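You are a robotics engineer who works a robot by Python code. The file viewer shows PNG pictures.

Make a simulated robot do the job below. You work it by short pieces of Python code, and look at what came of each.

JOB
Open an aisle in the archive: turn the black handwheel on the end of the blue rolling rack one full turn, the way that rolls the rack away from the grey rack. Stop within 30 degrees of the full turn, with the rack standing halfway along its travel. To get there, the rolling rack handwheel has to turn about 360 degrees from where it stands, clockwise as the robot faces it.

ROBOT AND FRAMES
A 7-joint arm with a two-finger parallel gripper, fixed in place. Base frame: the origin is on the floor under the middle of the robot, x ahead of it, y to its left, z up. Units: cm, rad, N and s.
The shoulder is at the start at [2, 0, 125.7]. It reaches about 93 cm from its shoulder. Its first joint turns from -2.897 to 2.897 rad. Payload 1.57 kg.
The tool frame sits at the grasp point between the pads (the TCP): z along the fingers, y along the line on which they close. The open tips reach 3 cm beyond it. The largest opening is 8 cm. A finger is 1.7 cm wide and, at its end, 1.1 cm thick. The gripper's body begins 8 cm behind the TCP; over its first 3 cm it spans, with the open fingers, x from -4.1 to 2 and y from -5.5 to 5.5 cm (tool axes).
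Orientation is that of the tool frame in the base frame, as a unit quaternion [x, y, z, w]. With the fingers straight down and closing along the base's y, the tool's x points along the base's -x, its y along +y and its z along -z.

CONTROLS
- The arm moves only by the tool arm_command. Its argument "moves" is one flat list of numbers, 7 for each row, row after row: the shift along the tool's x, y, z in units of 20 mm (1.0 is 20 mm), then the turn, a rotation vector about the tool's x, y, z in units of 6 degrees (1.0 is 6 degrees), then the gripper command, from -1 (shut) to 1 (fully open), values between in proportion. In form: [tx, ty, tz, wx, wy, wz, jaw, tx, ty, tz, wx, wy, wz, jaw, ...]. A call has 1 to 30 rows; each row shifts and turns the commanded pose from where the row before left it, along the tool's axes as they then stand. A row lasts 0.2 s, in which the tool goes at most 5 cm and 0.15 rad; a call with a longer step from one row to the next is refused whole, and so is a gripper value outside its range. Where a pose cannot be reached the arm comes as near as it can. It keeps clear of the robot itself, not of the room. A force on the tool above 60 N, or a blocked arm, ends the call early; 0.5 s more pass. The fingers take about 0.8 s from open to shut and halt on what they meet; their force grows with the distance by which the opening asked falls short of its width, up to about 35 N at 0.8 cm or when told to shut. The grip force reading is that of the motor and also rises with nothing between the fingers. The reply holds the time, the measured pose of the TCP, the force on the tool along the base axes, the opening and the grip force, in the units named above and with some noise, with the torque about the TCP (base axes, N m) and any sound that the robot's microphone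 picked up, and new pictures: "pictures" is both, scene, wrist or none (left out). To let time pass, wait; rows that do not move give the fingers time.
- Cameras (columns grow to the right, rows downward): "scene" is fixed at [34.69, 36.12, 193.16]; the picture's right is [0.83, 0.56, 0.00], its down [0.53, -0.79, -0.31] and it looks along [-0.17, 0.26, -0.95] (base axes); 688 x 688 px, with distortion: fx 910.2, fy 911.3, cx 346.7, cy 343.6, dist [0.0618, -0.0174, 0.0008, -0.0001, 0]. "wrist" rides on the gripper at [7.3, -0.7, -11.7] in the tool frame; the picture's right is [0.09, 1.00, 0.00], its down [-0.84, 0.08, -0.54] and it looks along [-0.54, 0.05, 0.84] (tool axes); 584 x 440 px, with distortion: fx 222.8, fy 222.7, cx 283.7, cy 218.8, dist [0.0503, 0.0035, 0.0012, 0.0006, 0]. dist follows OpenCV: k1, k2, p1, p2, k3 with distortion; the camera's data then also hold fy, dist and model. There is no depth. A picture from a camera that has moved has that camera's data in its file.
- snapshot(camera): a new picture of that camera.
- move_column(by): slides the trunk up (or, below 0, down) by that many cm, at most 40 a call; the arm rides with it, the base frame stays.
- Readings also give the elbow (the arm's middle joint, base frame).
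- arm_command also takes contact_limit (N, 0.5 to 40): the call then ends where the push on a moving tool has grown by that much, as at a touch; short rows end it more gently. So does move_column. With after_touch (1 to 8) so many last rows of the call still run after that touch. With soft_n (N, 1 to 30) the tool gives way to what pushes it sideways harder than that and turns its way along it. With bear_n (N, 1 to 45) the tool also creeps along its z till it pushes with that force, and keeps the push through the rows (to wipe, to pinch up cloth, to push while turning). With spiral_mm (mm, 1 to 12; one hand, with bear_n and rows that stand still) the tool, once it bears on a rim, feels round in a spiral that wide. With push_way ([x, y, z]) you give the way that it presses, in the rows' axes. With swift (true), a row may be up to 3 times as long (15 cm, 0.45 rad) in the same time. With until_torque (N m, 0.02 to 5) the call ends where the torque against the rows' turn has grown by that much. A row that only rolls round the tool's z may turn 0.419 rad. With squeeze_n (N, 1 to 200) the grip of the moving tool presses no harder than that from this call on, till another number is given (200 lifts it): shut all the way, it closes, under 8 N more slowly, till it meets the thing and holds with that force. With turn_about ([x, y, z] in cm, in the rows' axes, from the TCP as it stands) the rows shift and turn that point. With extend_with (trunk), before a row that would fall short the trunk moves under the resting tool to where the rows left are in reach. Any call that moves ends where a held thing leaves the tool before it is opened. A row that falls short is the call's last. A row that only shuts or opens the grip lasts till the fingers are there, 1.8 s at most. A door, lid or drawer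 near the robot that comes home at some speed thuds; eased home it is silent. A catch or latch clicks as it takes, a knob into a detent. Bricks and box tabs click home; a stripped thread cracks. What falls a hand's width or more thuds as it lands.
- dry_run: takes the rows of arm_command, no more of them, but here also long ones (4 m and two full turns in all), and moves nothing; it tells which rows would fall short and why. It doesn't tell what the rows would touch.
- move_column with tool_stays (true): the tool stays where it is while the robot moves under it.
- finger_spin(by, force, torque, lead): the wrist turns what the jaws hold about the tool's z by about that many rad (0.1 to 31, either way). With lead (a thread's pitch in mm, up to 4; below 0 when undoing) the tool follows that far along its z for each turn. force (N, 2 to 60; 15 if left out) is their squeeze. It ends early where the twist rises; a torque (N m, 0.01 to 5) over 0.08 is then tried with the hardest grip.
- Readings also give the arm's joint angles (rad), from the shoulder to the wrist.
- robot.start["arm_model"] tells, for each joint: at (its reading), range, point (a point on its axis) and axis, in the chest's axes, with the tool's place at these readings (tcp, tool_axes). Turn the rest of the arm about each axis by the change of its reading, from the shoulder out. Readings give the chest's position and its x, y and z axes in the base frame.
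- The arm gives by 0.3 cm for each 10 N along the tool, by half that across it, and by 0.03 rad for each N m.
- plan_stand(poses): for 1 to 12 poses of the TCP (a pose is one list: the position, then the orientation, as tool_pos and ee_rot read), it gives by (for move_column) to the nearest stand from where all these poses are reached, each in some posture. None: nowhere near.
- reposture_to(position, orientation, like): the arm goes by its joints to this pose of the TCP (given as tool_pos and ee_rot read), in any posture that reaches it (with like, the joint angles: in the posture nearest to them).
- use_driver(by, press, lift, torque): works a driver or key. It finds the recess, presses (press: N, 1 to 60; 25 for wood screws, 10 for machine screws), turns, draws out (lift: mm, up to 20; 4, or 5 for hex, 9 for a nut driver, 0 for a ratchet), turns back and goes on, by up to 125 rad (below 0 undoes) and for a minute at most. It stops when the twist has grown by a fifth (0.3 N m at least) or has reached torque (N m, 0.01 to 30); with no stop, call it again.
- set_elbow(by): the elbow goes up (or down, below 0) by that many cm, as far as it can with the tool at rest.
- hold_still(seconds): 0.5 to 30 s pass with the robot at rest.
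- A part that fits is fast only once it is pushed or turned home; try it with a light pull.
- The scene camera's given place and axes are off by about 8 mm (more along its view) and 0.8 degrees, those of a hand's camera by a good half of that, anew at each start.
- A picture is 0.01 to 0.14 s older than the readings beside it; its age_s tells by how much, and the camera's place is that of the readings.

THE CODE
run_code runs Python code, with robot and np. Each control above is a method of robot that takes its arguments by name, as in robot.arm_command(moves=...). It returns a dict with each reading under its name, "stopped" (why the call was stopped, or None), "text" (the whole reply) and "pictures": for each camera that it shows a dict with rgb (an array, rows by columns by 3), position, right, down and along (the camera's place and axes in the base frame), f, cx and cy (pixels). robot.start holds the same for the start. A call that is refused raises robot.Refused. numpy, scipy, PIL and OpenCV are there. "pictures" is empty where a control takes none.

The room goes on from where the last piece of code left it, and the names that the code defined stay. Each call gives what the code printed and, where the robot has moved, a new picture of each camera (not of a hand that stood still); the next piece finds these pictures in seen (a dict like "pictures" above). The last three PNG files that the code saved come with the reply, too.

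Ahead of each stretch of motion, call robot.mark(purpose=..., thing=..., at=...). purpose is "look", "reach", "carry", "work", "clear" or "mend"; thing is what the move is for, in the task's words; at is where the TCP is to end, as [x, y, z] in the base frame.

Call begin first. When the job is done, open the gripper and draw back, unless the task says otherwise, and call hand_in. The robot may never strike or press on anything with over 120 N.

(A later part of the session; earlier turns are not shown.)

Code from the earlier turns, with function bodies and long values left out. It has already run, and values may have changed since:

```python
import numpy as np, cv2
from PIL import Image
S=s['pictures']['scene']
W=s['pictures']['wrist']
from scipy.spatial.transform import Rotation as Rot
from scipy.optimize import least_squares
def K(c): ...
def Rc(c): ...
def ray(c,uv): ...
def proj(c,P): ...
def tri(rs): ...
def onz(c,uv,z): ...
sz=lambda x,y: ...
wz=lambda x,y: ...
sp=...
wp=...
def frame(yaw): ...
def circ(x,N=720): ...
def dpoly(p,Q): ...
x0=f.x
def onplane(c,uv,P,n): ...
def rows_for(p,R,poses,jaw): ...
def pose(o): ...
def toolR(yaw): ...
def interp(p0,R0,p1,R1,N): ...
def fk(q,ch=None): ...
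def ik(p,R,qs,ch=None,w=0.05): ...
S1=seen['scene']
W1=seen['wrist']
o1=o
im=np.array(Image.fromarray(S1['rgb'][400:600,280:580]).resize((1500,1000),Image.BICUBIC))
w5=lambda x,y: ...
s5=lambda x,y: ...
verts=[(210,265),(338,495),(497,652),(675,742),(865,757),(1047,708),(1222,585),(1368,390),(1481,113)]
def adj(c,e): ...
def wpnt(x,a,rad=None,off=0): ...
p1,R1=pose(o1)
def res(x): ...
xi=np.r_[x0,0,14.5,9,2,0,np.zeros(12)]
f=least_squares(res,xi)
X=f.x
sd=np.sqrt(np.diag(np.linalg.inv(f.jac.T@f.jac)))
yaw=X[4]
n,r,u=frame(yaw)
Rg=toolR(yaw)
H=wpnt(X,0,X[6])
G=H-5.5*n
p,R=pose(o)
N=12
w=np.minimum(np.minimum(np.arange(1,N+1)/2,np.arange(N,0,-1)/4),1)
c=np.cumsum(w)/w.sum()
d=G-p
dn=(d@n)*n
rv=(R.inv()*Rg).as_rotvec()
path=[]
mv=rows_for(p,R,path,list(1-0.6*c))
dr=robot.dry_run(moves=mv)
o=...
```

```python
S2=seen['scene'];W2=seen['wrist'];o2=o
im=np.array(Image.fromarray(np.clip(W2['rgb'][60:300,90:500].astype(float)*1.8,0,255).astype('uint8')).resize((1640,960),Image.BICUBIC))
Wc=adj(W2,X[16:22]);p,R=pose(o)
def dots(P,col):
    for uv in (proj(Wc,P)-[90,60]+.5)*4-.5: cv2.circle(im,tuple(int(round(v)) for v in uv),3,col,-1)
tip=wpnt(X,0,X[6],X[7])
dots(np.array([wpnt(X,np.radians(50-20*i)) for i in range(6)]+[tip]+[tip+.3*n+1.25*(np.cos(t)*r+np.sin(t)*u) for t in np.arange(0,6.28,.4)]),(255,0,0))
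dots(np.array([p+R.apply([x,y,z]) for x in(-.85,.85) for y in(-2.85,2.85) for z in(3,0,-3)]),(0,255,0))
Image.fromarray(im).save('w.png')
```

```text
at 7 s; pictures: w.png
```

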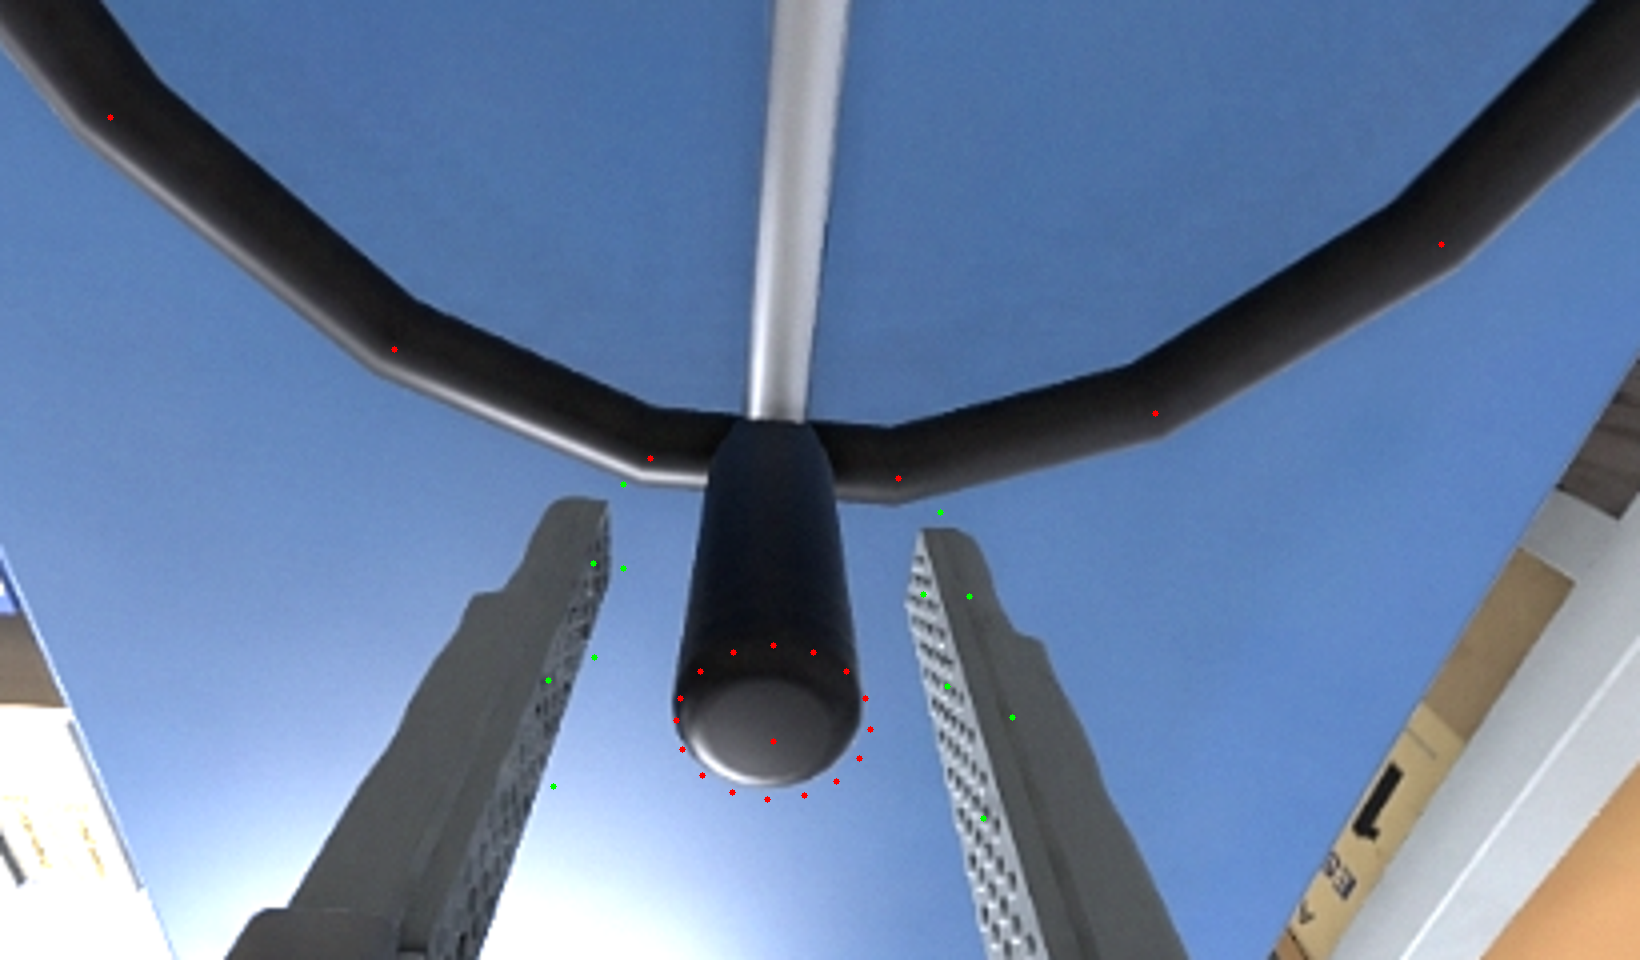

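```python
w4=lambda x,y:np.array((90+(x+.5)/4-.5,60+(y+.5)/4-.5))
p2,R2=pose(o2)
v2=[(118,106),(397,337),(647,446),(894,466),(1147,402),(1423,238)]
def res2(x):
    e=list(res(x[:22]));Wc=adj(W2,x[16:22])
    for i,v in enumerate(v2): e+=list((proj(Wc,wpnt(x,np.radians(50-20*i)))[0]-w4(*v))/.8)
    e+=list((proj(Wc,wpnt(x,0,x[6],x[7]))[0]-w4(766,727))/.7)
    for P,v in[([x[22],-2.855,x[23]],(607,502)),([x[22],2.855,x[23]],(921,529)),([-x[22],-2.855,x[23]],(610,575)),([-x[22],2.855,x[23]],(905,600))]:
        e+=list((proj(Wc,p2+R2.apply(P))[0]-w4(*v))/1.)
    e+=[(x[22]-.8)/.1,(x[23]-3)/.15]
    return np.array(e)
f=least_squares(res2,np.r_[X,.8,3]);X2=f.x;sd=np.sqrt(np.diag(np.linalg.inv(f.jac.T@f.jac)))
print(X2,sd,f.fun,np.degrees(X2[4:6]),sep='\n');print('handle in tool',R2.inv().apply(wpnt(X2,0,X2[6],5.5)-p2))
```

```text
[ 41.076  58.07  105.159  15.003   0.788  -0.004  15.007   8.831   0.525
  -0.014  -0.072   0.273  -0.41   -0.007  -0.01    0.001   0.484   0.066
  -0.63   -0.003   0.007   0.004   0.768   2.954]
[0.063 0.068 0.095 0.058 0.003 0.002 0.074 0.082 0.241 0.13  0.202 0.287
 0.382 0.004 0.002 0.004 0.046 0.078 0.081 0.002 0.002 0.002 0.039 0.118]
[ 1.182  0.871 -0.259 -1.085 -1.49   1.015 -0.765 -1.007  0.214  0.524
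  0.748  0.994  0.122  0.206 -1.784  0.798  0.122 -0.046  0.264  0.188
  0.539  0.521 -0.18  -1.728  0.354  0.453  0.257  0.7    0.866  0.266
 -0.74  -0.953  0.481 -0.866  0.244  0.     0.336  0.503  0.243 -0.302
 -0.949  0.156 -0.522 -0.69  -1.081 -0.624 -0.027 -0.694 -0.31   1.407
 -0.398  0.276 -0.506 -0.609  0.13   0.666  0.12  -0.694  0.252 -1.347
 -0.253 -0.175  0.216 -0.283  0.147  0.105  0.034  0.311 -0.692  1.254
 -1.11   0.195 -0.143  0.547 -0.456 -0.755 -1.15   0.104  1.613  0.22
 -1.576 -0.515  1.308  0.77  -0.148  0.5   -0.234  0.31   0.33   0.402
 -0.327  0.456 -0.138  0.39   1.663 -0.673 -0.156 -0.295  0.877 -0.179
 -0.123  0.018  0.29   0.045  0.3    0.149 -0.317 -0.309]
[45.174 -0.203]
handle in tool [0.476 0.096 0.457]
at 7 s; pictures: none, as the robot has not moved
```

```python
X=X2;yaw=X[4];n,r,u=frame(yaw);Rg=toolR(yaw);H=wpnt(X,0,X[6]);G=H-5.5*n;RAD=15.0;C0=X[:3]-5.5*n
p,R=pose(o)
robot.mark(purpose='reach',thing='handle of the black handwheel',at=[float(v) for v in G])
Gc=G+np.array([0,0,.08])
o=robot.arm_command(moves=rows_for(p,R,[(Gc,Rg)]*4,[0.15,-0.1,-1,-1]),squeeze_n=25);print(o['text'],G)
```

```text
time_s: 8.6
tool_pos: [37.22, 54.26, 120.12]
ee_rot: [-0.271, 0.652, 0.27, 0.655]
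force: [0.3, 2.0, 0.2]
mean force: [0.35, -0.23, 0.14]
ft_torque: [-0.26, 0.21, -0.49]
grip_width: 2.59
grasp_force: 20.8
joint angles: [-1.161, 0.737, -0.07, 2.011, 0.351, -1.185, -0.091]
elbow: [12.91, 24.25, 150.19]
joints allow a turn about the tool's z of: [4.887, -2.618]
trunk travel left (down, up): [-43.7, 4.3]
chest position: [-0.01, -0.03, 125.8]
chest axes: [[1.0, 0.0, 0.0], [0.0, 1.0, 0.0], [0.0, 0.0, 1.0]] [ 37.161  54.206 120.166]
at 9 s; pictures: scene, wrist
```

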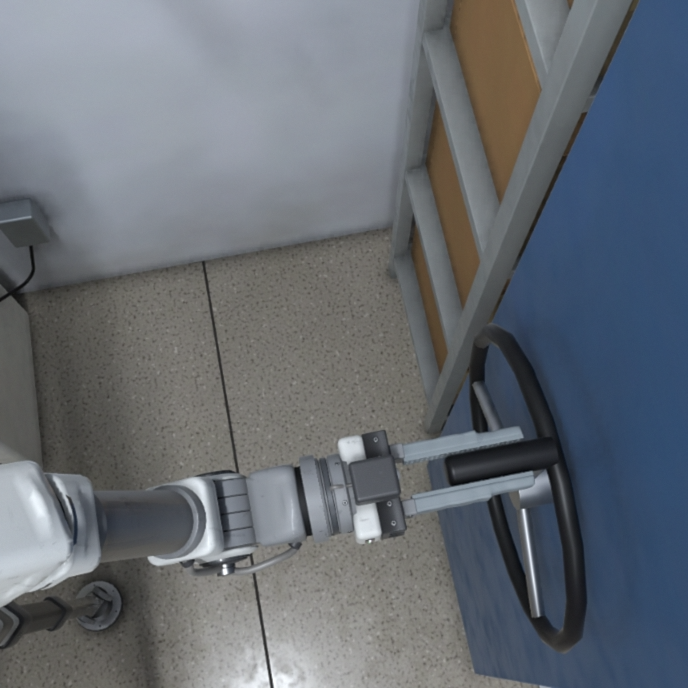

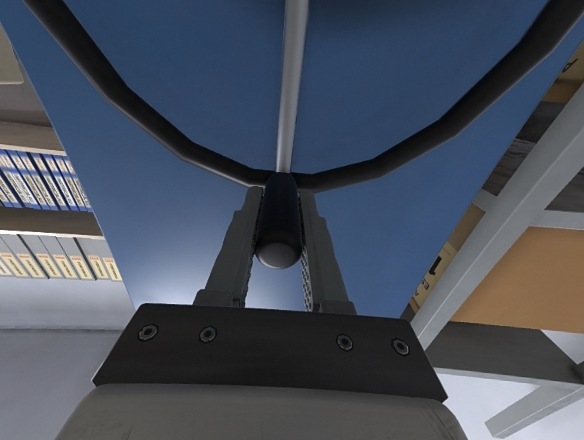

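```python
S3=seen['scene'];W3=seen['wrist'];o3=o
pg,_=pose(o);C0=pg-RAD*u
def crank(t,k): return C0+RAD*(np.sin(t)*r+np.cos(t)*u)+k*t*r
def report(o,t,k):
    p,R=pose(o);F=np.array(o.get('mean force',o['force']));T=np.array(o['ft_torque']);B=np.array([r,u,n])
    tg=crank(t+1e-3,k)-crank(t,k);tg/=np.linalg.norm(tg);nm=np.cross(tg,n)
    print('deg %.0f'%np.degrees(t),'stop',o['stopped'],'pos(r,u,n)',B@(p-C0),'err',B@(p-crank(t,k)),'F(r,u,n)',B@F,'Ft %.1f Fout %.1f'%(F@tg,F@nm),'T',B@T,'grip',o['grip_width'],o['grasp_force'],'rot',(Rg.inv()*R).as_rotvec(),o['joint angles'])
k=3.2;th=np.radians(18)
robot.mark(purpose='work',thing='black handwheel of the blue rolling rack',at=[float(v) for v in crank(2*np.pi,k)])
path=[(crank(t,k),Rg) for t in np.linspace(0,th,12)[1:]]
o=robot.arm_command(moves=rows_for(pg,Rg,path,-1),contact_limit=35);print(o['text']);report(o,th,k)
```

```text
time_s: 11.5
tool_pos: [41.29, 50.35, 119.52]
ee_rot: [-0.267, 0.654, 0.275, 0.652]
force: [-2.5, 1.8, 4.1]
ft_torque: [0.33, 0.36, -0.06]
grip_width: 2.53
grasp_force: 21.3
joint angles: [-1.063, 0.735, -0.103, 2.056, 0.213, -1.211, 0.005]
elbow: [15.48, 22.98, 150.28]
joints allow a turn about the tool's z of: [4.887, -2.967]
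trunk travel left (down, up): [-43.7, 4.3]
chest position: [-0.05, -0.02, 125.8]
chest axes: [[1.0, 0.0, 0.0004], [0.0, 1.0, -0.0001], [-0.0004, 0.0001, 1.0]]
deg 18 stop None pos(r,u,n) [ 5.643 14.4    0.096] err [0.002 0.134 0.096] F(r,u,n) [-3.042  4.1   -0.486] Ft -4.0 Fout 3.2 T [-0.02  -0.06   0.488] grip 2.53 21.3 rot [ 0.002 -0.002  0.012] [-1.063, 0.735, -0.103, 2.056, 0.213, -1.211, 0.005]
at 12 s; pictures: scene, wrist
```

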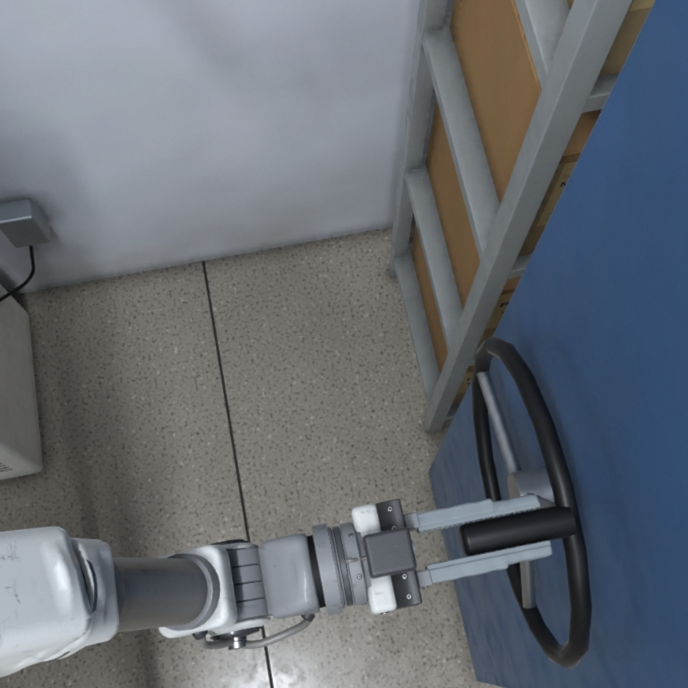

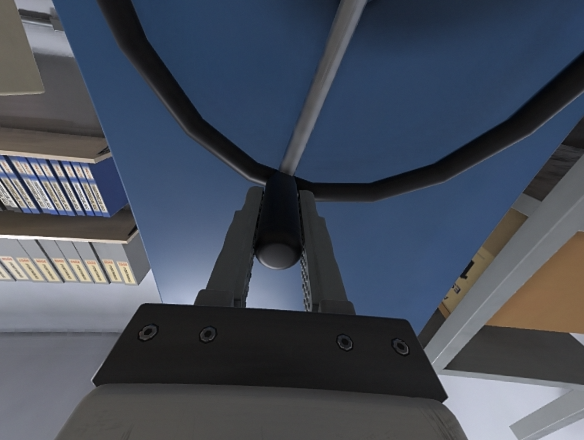

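```python
from scipy.ndimage import map_coordinates, gaussian_filter
S4=seen['scene'];W4=seen['wrist'];o4=o
eS=X[10:16];eW=X[16:22]
def blue(c):
    a=c['rgb'].astype(float);return a[...,2]-a[...,0]
def edge_pts(c,rows,x0f,sgn,half=25):
    b=gaussian_filter(blue(c),.7);out=[]
    for y in rows:
        xc=int(x0f(y));lo=max(xc-half,1);hi=min(xc+half,b.shape[1]-2)
        g=sgn*np.gradient(b[y]);i=lo+np.argmax(g[lo:hi]);d=.5*(g[i-1]-g[i+1])/(g[i-1]-2*g[i]+g[i+1]);out.append((i+d,y))
    return np.array(out)
eS0=edge_pts(S,range(5,280,6),lambda y:645-.455*y,1,14);eS3=edge_pts(S3,range(5,280,6),lambda y:645-.455*y,1,14);eS4=edge_pts(S4,range(5,280,6),lambda y:657-.48*y,1,8)
eW1=edge_pts(W1,range(5,170,5),lambda y:463-.31*y,-1,8);eW0=edge_pts(W,range(150,280,4),lambda y:349+(y-123)*1.41,-1,8)
for off in(3,4,5,6,7,8):
    print(off,[np.round(np.percentile([(onplane(c,p,X[:3]+off*n,n)-X[:3])@r for p in e],[25,50,75]),2) for c,e in[(adj(S,eS),eS0),(adj(S,eS),eS3),(adj(S,eS),eS4),(adj(W1,eW),eW1),(adj(W,eW),eW0)]])
Image.fromarray(np.clip(W4['rgb'][0:300].astype(float)*1.8,0,255).astype('uint8')).resize((1752,900),Image.BICUBIC).save('w.png')
def fitwheel(c,t0,sh0,show=False):
    # rim centre-line points from both edges of the tube, then fit angle and centre
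    ca=adj(c,eW);a=c['rgb'].astype(float);b=gaussian_filter(blue(c),.6);x=np.array([t0,sh0,0,0.])
    def P(x,ang,rad=15.0): return X[:3]+x[1]*r+x[2]*u+x[3]*n+rad*(np.sin(ang+x[0])*r+np.cos(ang+x[0])*u)
    for it in range(4):
        obs=[]
        segs=[((np.radians(10+20*i),15),(np.radians(30+20*i),15),.9) for i in range(17)]+[((np.radians(a_),3.5),(np.radians(a_),13),.6) for a_ in(0,120,240)]
        for A,B,tr in segs:
            for t in np.linspace(.1,.9,7):
                Q=P(x,*A)*(1-t)+P(x,*B)*t;dz=(Q-ca['position'])@ca['along']
                if dz<4: continue
                uv=proj(ca,Q)[0];d=proj(ca,Q+.01*(P(x,*B)-P(x,*A)))[0]-uv;d/=np.linalg.norm(d);m=np.array([-d[1],d[0]])
                L=tr*ca['f']/dz*1.6+7;ss=np.arange(-L,L,.25);pts=uv+ss[:,None]*m
                if pts.min()<1 or pts[:,0].max()>582 or pts[:,1].max()>438: continue
                v=map_coordinates(b,[pts[:,1],pts[:,0]],order=1)
                if min(v[0],v[-1])<22 or v.min()>12: continue
                i=np.argmax(v<(v[0]+v.min())/2);j=len(v)-1-np.argmax(v[::-1]<(v[-1]+v.min())/2)
                d1=ray(ca,pts[i])[1];d2=ray(ca,pts[j])[1];dm=(d1+d2)/np.linalg.norm(d1+d2);obs.append((A,B,dm))
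        def e(x):
            out=[]
            for A,B,dm in obs:
                a_=P(x,*A);m=np.cross(P(x,*B)-a_,dm);out.append((a_-ca['position'])@m/np.linalg.norm(m)/.04)
            return np.r_[out,x[2]/.15,x[3]/.15]
        f=least_squares(e,x,loss='soft_l1');x=f.x
    return np.r_[np.degrees(x[0]),x[1:]],len(obs),np.median(abs(f.fun))*.04
for c,t,sh in[(W1,0,0),(W2,0,0),(W3,0,0),(W4,.3,1.2)]: print(fitwheel(c,t,sh))
```

```text
3 [array([-19.02, -18.94, -18.84]), array([-19.02, -18.94, -18.84]), array([-17.79, -17.7 , -17.59]), array([-19.93, -19.91, -19.9 ]), array([-20.3 , -20.28, -20.25])]
4 [array([-20.33, -20.25, -20.14]), array([-20.33, -20.25, -20.14]), array([-19.04, -18.95, -18.83]), array([-20.5 , -20.49, -20.47]), array([-20.62, -20.59, -20.57])]
5 [array([-21.63, -21.55, -21.44]), array([-21.63, -21.55, -21.43]), array([-20.29, -20.2 , -20.08]), array([-21.07, -21.06, -21.04]), array([-20.93, -20.91, -20.88])]
6 [array([-22.94, -22.85, -22.74]), array([-22.94, -22.85, -22.73]), array([-21.55, -21.45, -21.32]), array([-21.64, -21.63, -21.61]), array([-21.24, -21.22, -21.19])]
7 [array([-24.25, -24.16, -24.03]), array([-24.24, -24.16, -24.03]), array([-22.8 , -22.7 , -22.57]), array([-22.21, -22.2 , -22.18]), array([-21.55, -21.53, -21.5 ])]
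8 [array([-25.55, -25.46, -25.33]), array([-25.55, -25.46, -25.33]), array([-24.05, -23.95, -23.81]), array([-22.78, -22.77, -22.75]), array([-21.87, -21.84, -21.81])]
(array([-0.179,  0.012,  0.048, -0.031]), 64, np.float64(0.007876232627677001))
(array([-0.369,  0.033,  0.018,  0.052]), 44, np.float64(0.005053084321936194))
(array([-0.343,  0.01 ,  0.081, -0.042]), 48, np.float64(0.005026391358601991))
(array([15.729,  1.324,  0.041, -0.027]), 46, np.float64(0.005891527094245237))
at 12 s; pictures: w.png
```

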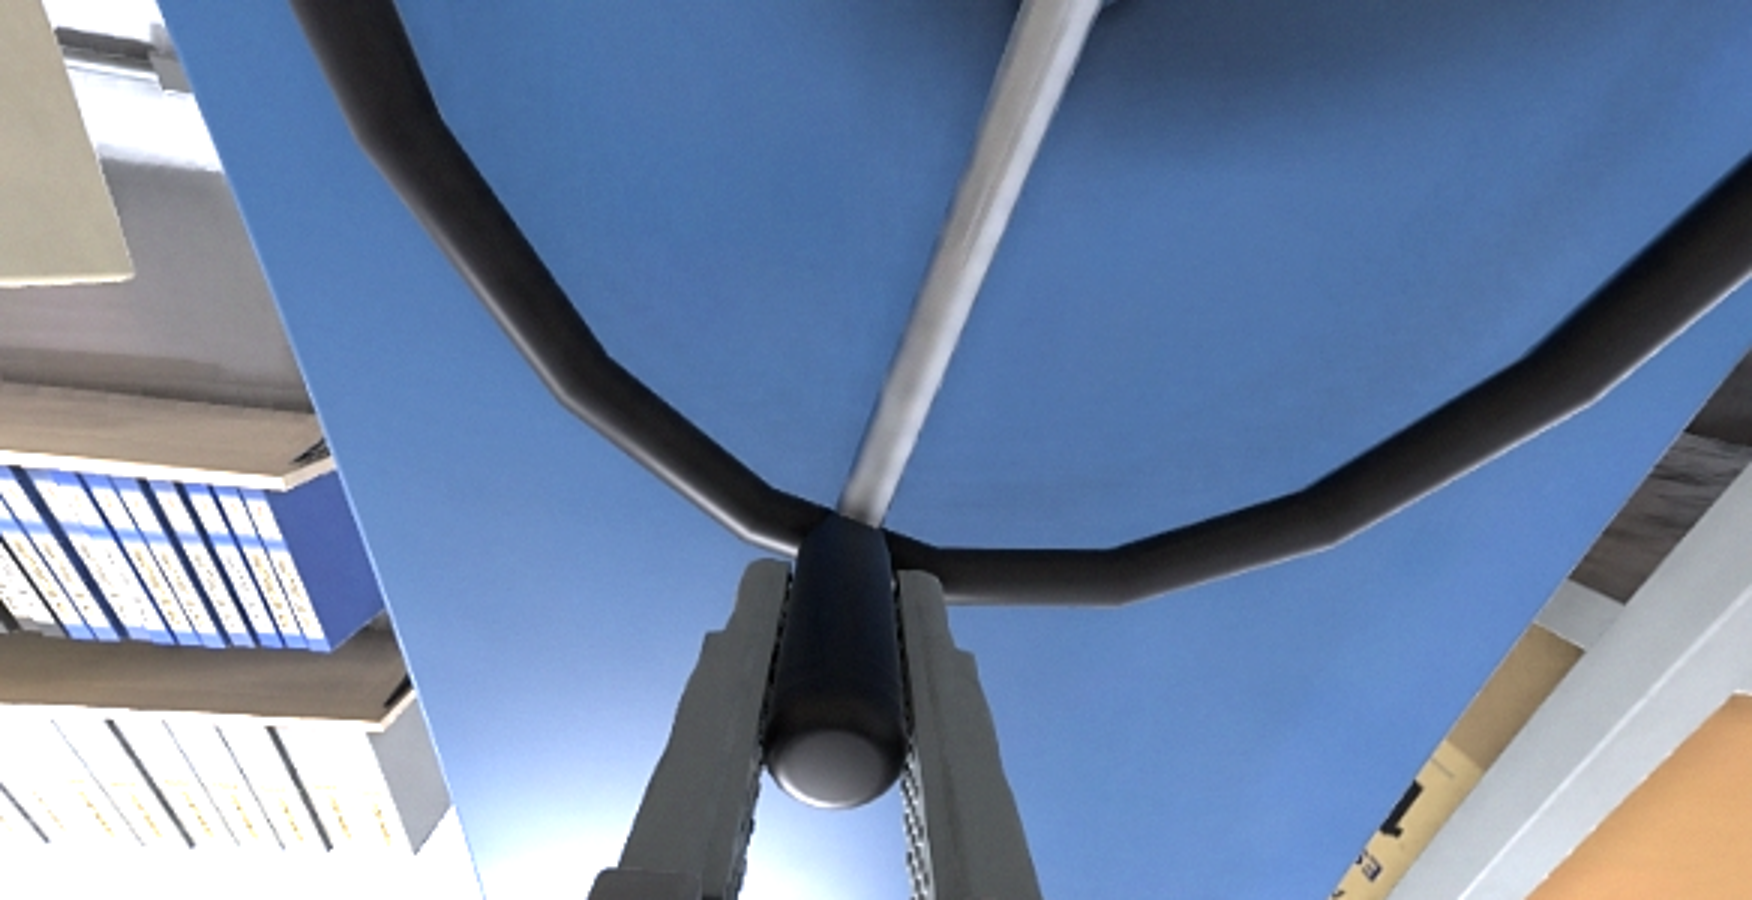

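```python
cmd=(crank(th,3.2),Rg);k=4.7;th=np.radians(16.4);roll0=-th
def Rroll(a): return Rg*Rot.from_rotvec([0,0,a])
def ramp(N,a=2,b=3):
    w=np.minimum(np.minimum(np.arange(1,N+1)/a,np.arange(N,0,-1)/b),1);return np.cumsum(w)/w.sum()
def seg(t0,t1,N): return [(crank(t,k),Rroll(t+roll0)) for t in t0+(t1-t0)*ramp(N)]
for e_ in(175,185,200): print(e_,robot.dry_run(moves=rows_for(*cmd,seg(th,np.radians(e_),30),-1))['text'])
t1=np.radians(80);path=seg(th,t1,14);mv=rows_for(*cmd,path,-1)
dr=robot.dry_run(moves=mv);print(dr['text'])
if 'every row' in dr['text']:
    robot.mark(purpose='work',thing='black handwheel of the blue rolling rack',at=[float(v) for v in crank(np.pi,k)])
    o=robot.arm_command(moves=mv,squeeze_n=200,pictures='wrist');cmd=path[-1];th=t1;print(o['text']);report(o,th,k)
    print(fitwheel(o['pictures']['wrist'],th,k*th))
```

```text
175 every row is in reach
185 every row is in reach
200 every row is in reach
every row is in reach
time_s: 14.7
tool_pos: [52.4, 39.13, 108.14]
ee_rot: [0.115, 0.697, 0.574, 0.414]
force: [1.3, 3.8, 4.6]
ft_torque: [-0.07, 0.2, -0.03]
grip_width: 2.53
grasp_force: 34.8
joint angles: [-0.518, 1.04, 0.087, 1.943, -0.222, -1.4, 1.072]
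elbow: [30.41, 16.37, 140.84]
joints allow a turn about the tool's z of: [3.491, -5.061]
trunk travel left (down, up): [-43.7, 4.3]
chest position: [-0.02, -0.02, 125.75]
chest axes: [[1.0, 0.0, 0.0001], [0.0, 1.0, -0.0001], [-0.0001, 0.0001, 1.0]]
deg 80 stop None pos(r,u,n) [21.432  3.02  -0.03 ] err [ 0.098  0.415 -0.03 ] F(r,u,n) [-1.757  4.6    3.612] Ft -4.9 Fout 0.5 T [-0.191 -0.03   0.093] grip 2.53 34.8 rot [ 0.004 -0.005  1.109] [-0.518, 1.04, 0.087, 1.943, -0.222, -1.4, 1.072]
(array([78.142,  6.749,  0.026, -0.079]), 45, np.float64(0.004871602628582573))
at 15 s; pictures: scene, wrist
```

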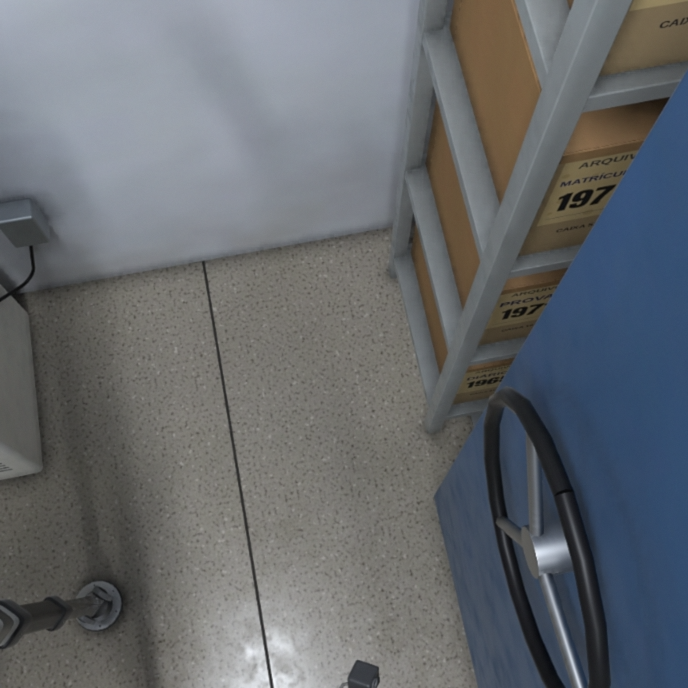

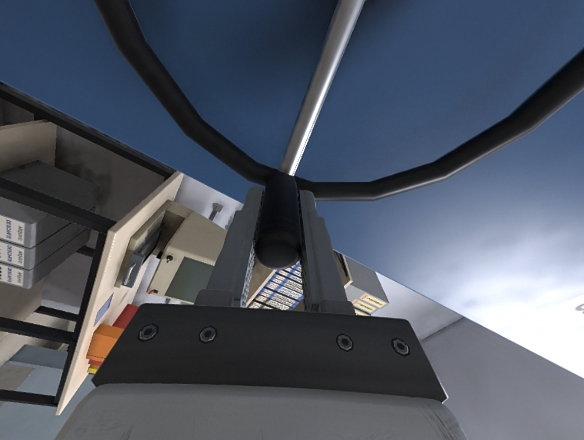

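```python
k=4.9
for e_ in(200,240,280,320,360): print(e_,robot.dry_run(moves=rows_for(*cmd,seg(th,np.radians(e_),30),-1))['text'])
q=np.array(o['joint angles'])
for t in np.radians(np.arange(90,215,15)):
    q,e=ik(crank(t,k),Rroll(t+roll0),q);print(round(np.degrees(t)),q,round(e,3),fk(q)[2][3])
```

```text
200 every row is in reach
240 every row is in reach
280 every row is in reach
320 would fall short: row 26, 27, 28, 29 (row 26: joint 2, 7 at its end (1 is at the shoulder); short by 2.3 cm and 0.157 rad; another posture of the arm reaches the last pose; with extend_with the robot looks for a place from which the rows are in reach)
360 would fall short: row 22, 23, 24, 25, 26, 27, 28, 29, 30 (row 22: joint 2, 7 at its end (1 is at the shoulder); short by 1.8 cm and 0.122 rad; another posture of the arm reaches the last pose; with extend_with the robot looks for a place from which the rows are in reach)
90 [-0.456  1.127  0.12   1.884 -0.282 -1.413  1.217] 0.0 [ 32.304  15.309 138.17 ]
105 [-0.385  1.241  0.18   1.807 -0.344 -1.421  1.419] 0.0 [ 34.345  13.723 134.25 ]
120 [-0.331  1.352  0.245  1.731 -0.396 -1.418  1.613] 0.0 [ 35.64   12.396 130.367]
135 [-0.292  1.454  0.315  1.665 -0.441 -1.408  1.8  ] 0.0 [ 36.287  11.394 126.757]
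150 [-0.266  1.543  0.39   1.614 -0.478 -1.395  1.981] 0.0 [ 36.456  10.701 123.614]
165 [-0.247  1.617  0.471  1.583 -0.507 -1.381  2.156] 0.0 [ 36.345  10.23  121.064]
180 [-0.231  1.675  0.558  1.575 -0.531 -1.367  2.322] 0.0 [ 36.142   9.845 119.154]
195 [-0.211  1.717  0.65   1.592 -0.547 -1.353  2.479] 0.0 [ 35.994   9.385 117.853]
210 [-0.185  1.745  0.746  1.631 -0.556 -1.338  2.629] 0.0 [ 35.985   8.696 117.063]
at 15 s; pictures: scene, wrist
```

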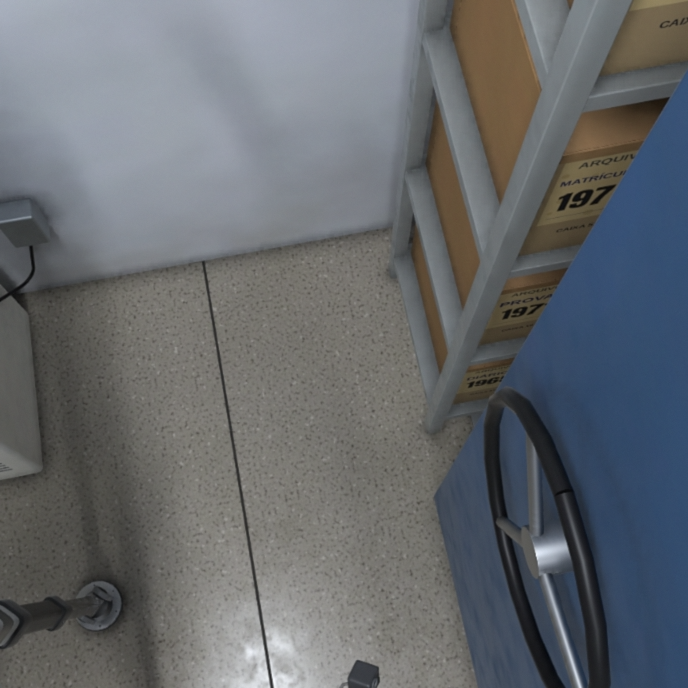

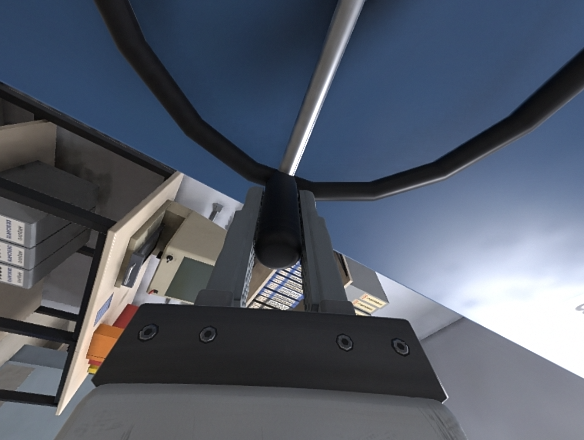

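```python
t1=np.radians(182);path=seg(th,t1,18);mv=rows_for(*cmd,path,-1)
dr=robot.dry_run(moves=mv);print(dr['text'])
if 'every row' in dr['text']:
    robot.mark(purpose='work',thing='black handwheel of the blue rolling rack',at=[float(v) for v in path[-1][0]])
    o=robot.arm_command(moves=mv,pictures='wrist');cmd=path[-1];th=t1;print(o['text']);report(o,th,k)
    fw=fitwheel(o['pictures']['wrist'],th,k*th);print(fw)
```

```text
every row is in reach
time_s: 18.9
tool_pos: [48.07, 43.49, 89.73]
ee_rot: [0.613, 0.354, 0.682, -0.183]
force: [5.4, 0.5, -2.4]
ft_torque: [-0.17, -0.32, 0.11]
grip_width: 2.54
grasp_force: 35.3
joint angles: [-0.222, 1.682, 0.571, 1.576, -0.536, -1.365, 2.332]
elbow: [36.13, 9.5, 118.73]
joints allow a turn about the tool's z of: [1.047, -6.283]
trunk travel left (down, up): [-43.7, 4.3]
chest position: [0.09, 0.12, 125.66]
chest axes: [[1.0, 0.0, -0.0007], [0.0, 1.0, -0.0006], [0.0007, 0.0006, 1.0]]
deg 182 stop None pos(r,u,n) [ 15.288 -15.39    0.01 ] err [ 0.246 -0.399  0.01 ] F(r,u,n) [ 3.478 -2.4    4.161] Ft -3.6 Fout 2.2 T [ 0.105  0.11  -0.347] grip 2.54 35.3 rot [ 0.004 -0.003  2.88 ] [-0.222, 1.682, 0.571, 1.576, -0.536, -1.365, 2.332]
(array([178.141,  15.027,  -0.36 ,  -0.141]), 43, np.float64(0.006294123456150216))
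at 19 s; pictures: scene, wrist
```

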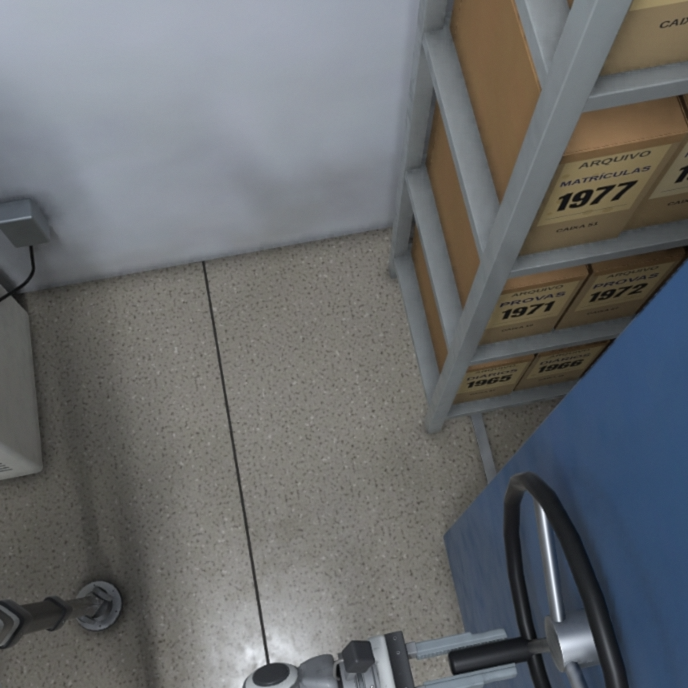

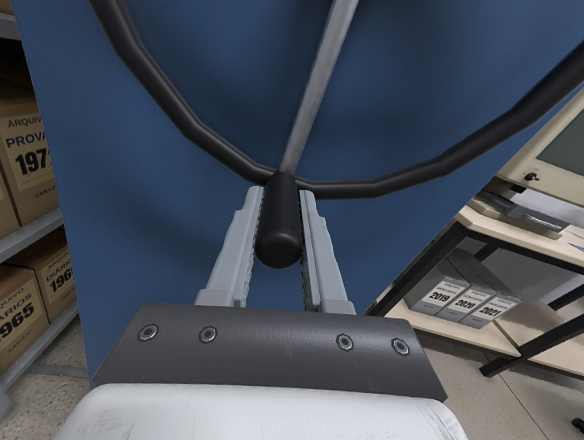

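```python
o5=o;W5=seen['wrist'];S5=seen['scene']
a0=th+roll0;a1=a0-np.radians(175)
back=[(cmd[0],Rroll(a)) for a in a0+(a1-a0)*ramp(10,2,2)]
chk=back+[(crank(t,k),Rroll(a1+t-th)) for t in np.linspace(th,np.radians(363),21)[1:]]
dr=robot.dry_run(moves=rows_for(*cmd,chk,0.2));print(dr['text'])
if 'every row' in dr['text']:
    robot.mark(purpose='reach',thing='handle of the black handwheel (new grip for the second half turn)',at=[float(v) for v in cmd[0]])
    mv=[0,0,0,0,0,0,0.2];prev=a0
    for a in a0+(a1-a0)*ramp(10,2,2): mv+=[0,0,0,0,0,float((a-prev)/np.radians(6)),0.2];prev=a
    o=robot.arm_command(moves=mv,pictures='wrist');cmd=back[-1];print(o['text']);report(o,th,k)
    fw=fitwheel(o['pictures']['wrist'],np.pi,15.2);print(fw)
```

```text
every row is in reach
time_s: 22.6
tool_pos: [47.88, 43.57, 90.2]
ee_rot: [-0.325, 0.627, 0.214, 0.675]
force: [0.2, -0.4, -0.1]
ft_torque: [-0.02, 0.03, 0.02]
grip_width: 4.82
grasp_force: 0.1
joint angles: [-0.956, 1.546, -0.232, 1.583, 0.161, -1.522, 0.058]
elbow: [23.16, 29.23, 123.54]
joints allow a turn about the tool's z of: [4.189, -3.142]
trunk travel left (down, up): [-43.7, 4.3]
chest position: [-0.02, 0.02, 125.68]
chest axes: [[1.0, 0.0, 0.0001], [0.0, 1.0, 0.0], [-0.0001, 0.0, 1.0]]
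deg 182 stop None pos(r,u,n) [ 15.097 -14.92   -0.067] err [ 0.055  0.071 -0.067] F(r,u,n) [ 0.424 -0.1   -0.143] Ft -0.4 Fout 0.1 T [-0.035  0.02   0.007] grip 4.82 0.1 rot [ 0.003 -0.002 -0.171] [-0.956, 1.546, -0.232, 1.583, 0.161, -1.522, 0.058]
(array([178.42 ,  14.72 ,   0.108,   0.035]), 36, np.float64(0.015003627673411582))
at 23 s; pictures: scene, wrist
```

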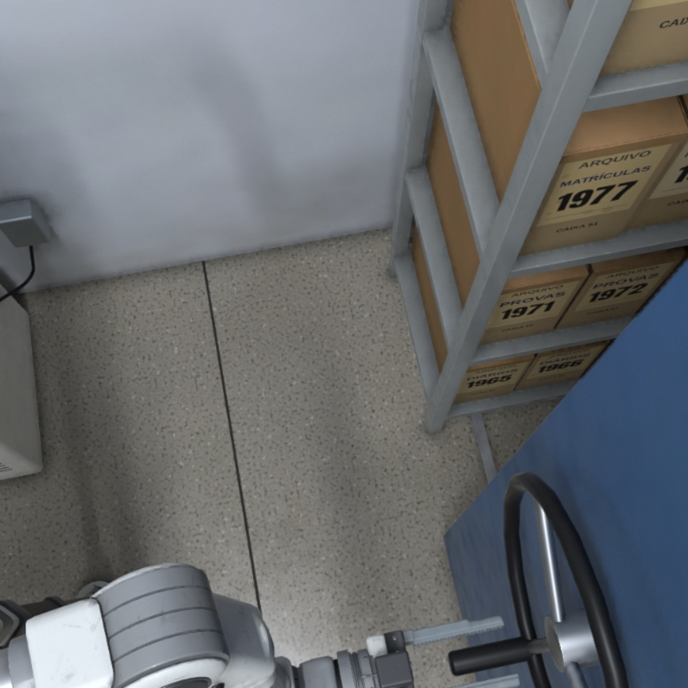

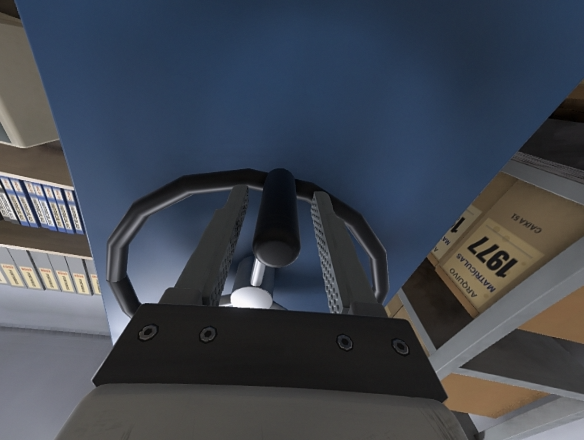

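```python
k=4.78;th=np.radians(179);roll0=a1-th
t1=np.radians(360.7)
robot.mark(purpose='work',thing='black handwheel of the blue rolling rack',at=[float(v) for v in crank(t1,k)])
g=(crank(th,k),Rroll(a1))
o=robot.arm_command(moves=rows_for(*cmd,[g],-0.2)+[0,0,0,0,0,0,-1]);cmd=g;report(o,th,k)
path=seg(th,t1,29);mv=rows_for(*cmd,path,-1)
dr=robot.dry_run(moves=mv);print(dr['text'])
if 'every row' in dr['text'] and 2.3<o['grip_width']<2.8 and np.linalg.norm(o['force'])<12:
    o=robot.arm_command(moves=mv,pictures='wrist');cmd=path[-1];th=t1;print(o['text']);report(o,th,k)
    fw=fitwheel(o['pictures']['wrist'],th,k*th);print(fw)
```

```text
deg 179 stop None pos(r,u,n) [ 15.245 -14.86   -0.004] err [ 0.05   0.138 -0.004] F(r,u,n) [ 0.28   0.    -0.991] Ft -0.3 Fout 0.0 T [-0.043 -0.07  -0.042] grip 2.56 34.5 rot [ 0.003 -0.001 -0.171] [-0.955, 1.546, -0.234, 1.583, 0.161, -1.522, 0.058]
every row is in reach
time_s: 29.6
tool_pos: [58.57, 32.73, 119.88]
ee_rot: [0.635, 0.315, 0.668, -0.225]
force: [-2.1, -1.4, -27.3]
ft_torque: [-0.14, 0.12, 0.84]
grip_width: 2.56
grasp_force: 35.4
joint angles: [0.279, 0.993, 0.86, 1.977, -0.48, -0.915, 2.56]
elbow: [32.71, -6.29, 143.59]
joints allow a turn about the tool's z of: [2.094, -6.283]
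trunk travel left (down, up): [-43.7, 4.3]
chest position: [0.09, 0.13, 125.75]
chest axes: [[1.0, 0.0, -0.0015], [0.0, 1.0, -0.0009], [0.0015, 0.0009, 1.0]]
deg 361 stop None pos(r,u,n) [30.32 14.76 -0.22] err [ 0.045 -0.239 -0.22 ] F(r,u,n) [ -0.503 -27.3    -2.473] Ft -0.2 Fout -27.3 T [-0.184  0.84  -0.014] grip 2.56 35.4 rot [ 0.009 -0.004  3.006] [0.279, 0.993, 0.86, 1.977, -0.48, -0.915, 2.56]
(array([360.618,  30.363,  -0.487,  -0.165]), 49, np.float64(0.007599431165323337))
at 30 s; pictures: scene, wrist
```

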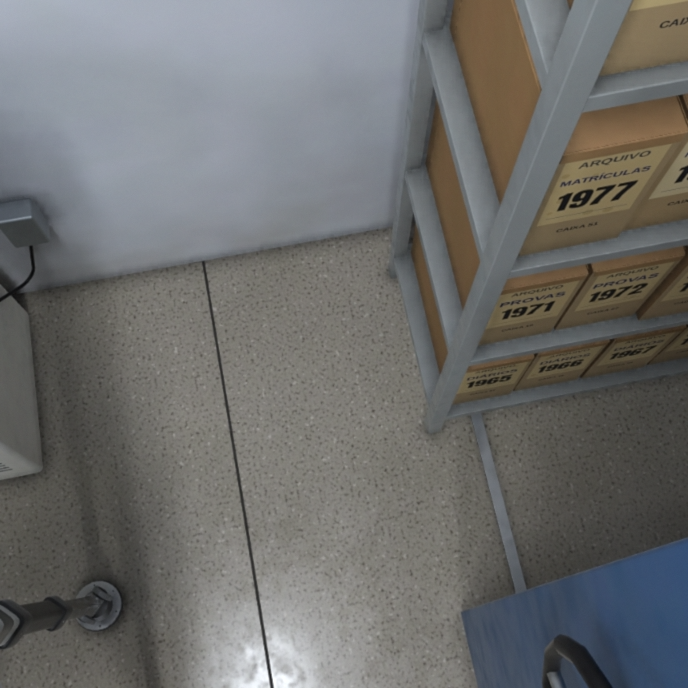

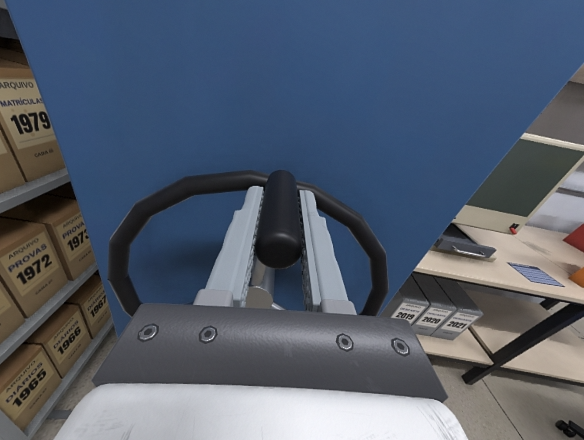

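```python
pe=cmd[0]-0.45*u
path=[(pe,cmd[1])]*3+[(pe-13*t*n,cmd[1]) for t in ramp(8,3,3)]
mv=rows_for(*cmd,path,[-1,0,0.4]+[0.7]+[1]*7)
dr=robot.dry_run(moves=mv);print(dr['text'])
if 'every row' in dr['text']:
    robot.mark(purpose='clear',thing='handle of the black handwheel',at=[float(v) for v in path[-1][0]])
    o=robot.arm_command(moves=mv,pictures='wrist');cmd=path[-1];print(o['text'])
    print(fitwheel(o['pictures']['wrist'],th,k*th))
```

```text
every row is in reach
time_s: 32.6
tool_pos: [49.32, 23.4, 119.91]
ee_rot: [0.633, 0.315, 0.671, -0.225]
force: [-0.6, -0.3, 0.8]
ft_torque: [-0.01, -0.04, -0.02]
grip_width: 7.97
grasp_force: 0.1
joint angles: [0.538, 0.878, 0.866, 2.367, -0.607, -1.103, 2.559]
elbow: [28.28, -12.88, 146.8]
joints allow a turn about the tool's z of: [2.094, -6.283]
trunk travel left (down, up): [-43.7, 4.3]
chest position: [0.01, 0.04, 125.75]
chest axes: [[1.0, 0.0, 0.0], [0.0, 1.0, 0.0001], [0.0, -0.0001, 1.0]]
(array([361.485,  30.365,  -0.46 ,  -0.061]), 101, np.float64(0.0222565050860171))
at 33 s; pictures: scene, wrist
```

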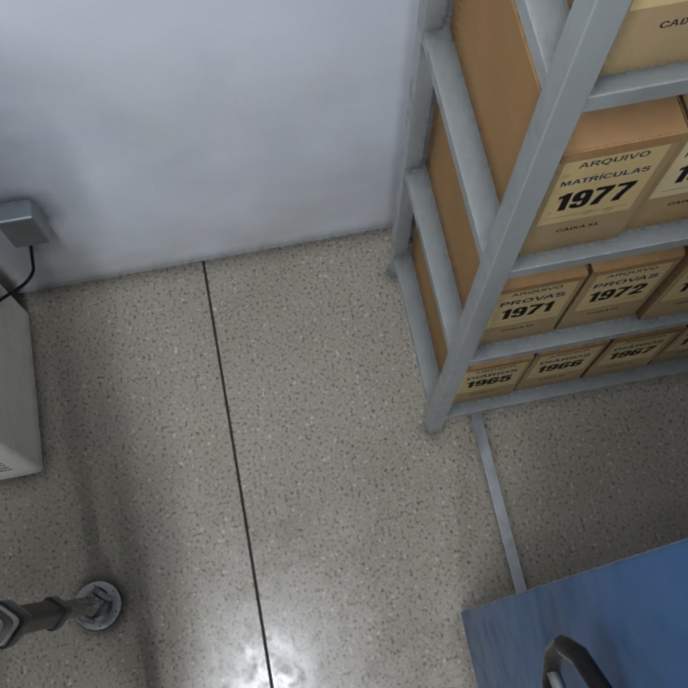

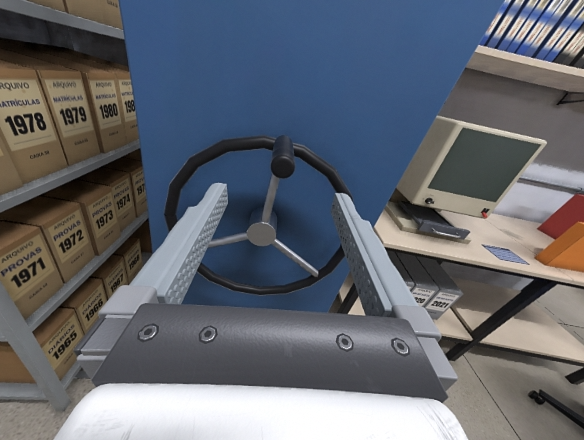

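```python
import time
time.sleep(2)
z=robot.snapshot(camera='wrist');print(z['text']);print(fitwheel(z['pictures']['wrist'],th,k*th))
```

```text
taken
(array([361.477,  30.365,  -0.46 ,  -0.06 ]), 101, np.float64(0.020097844096845074))
at 33 s; pictures: none, as the robot has not moved
```

Request:
hand_in()

```text
Handed in.
```

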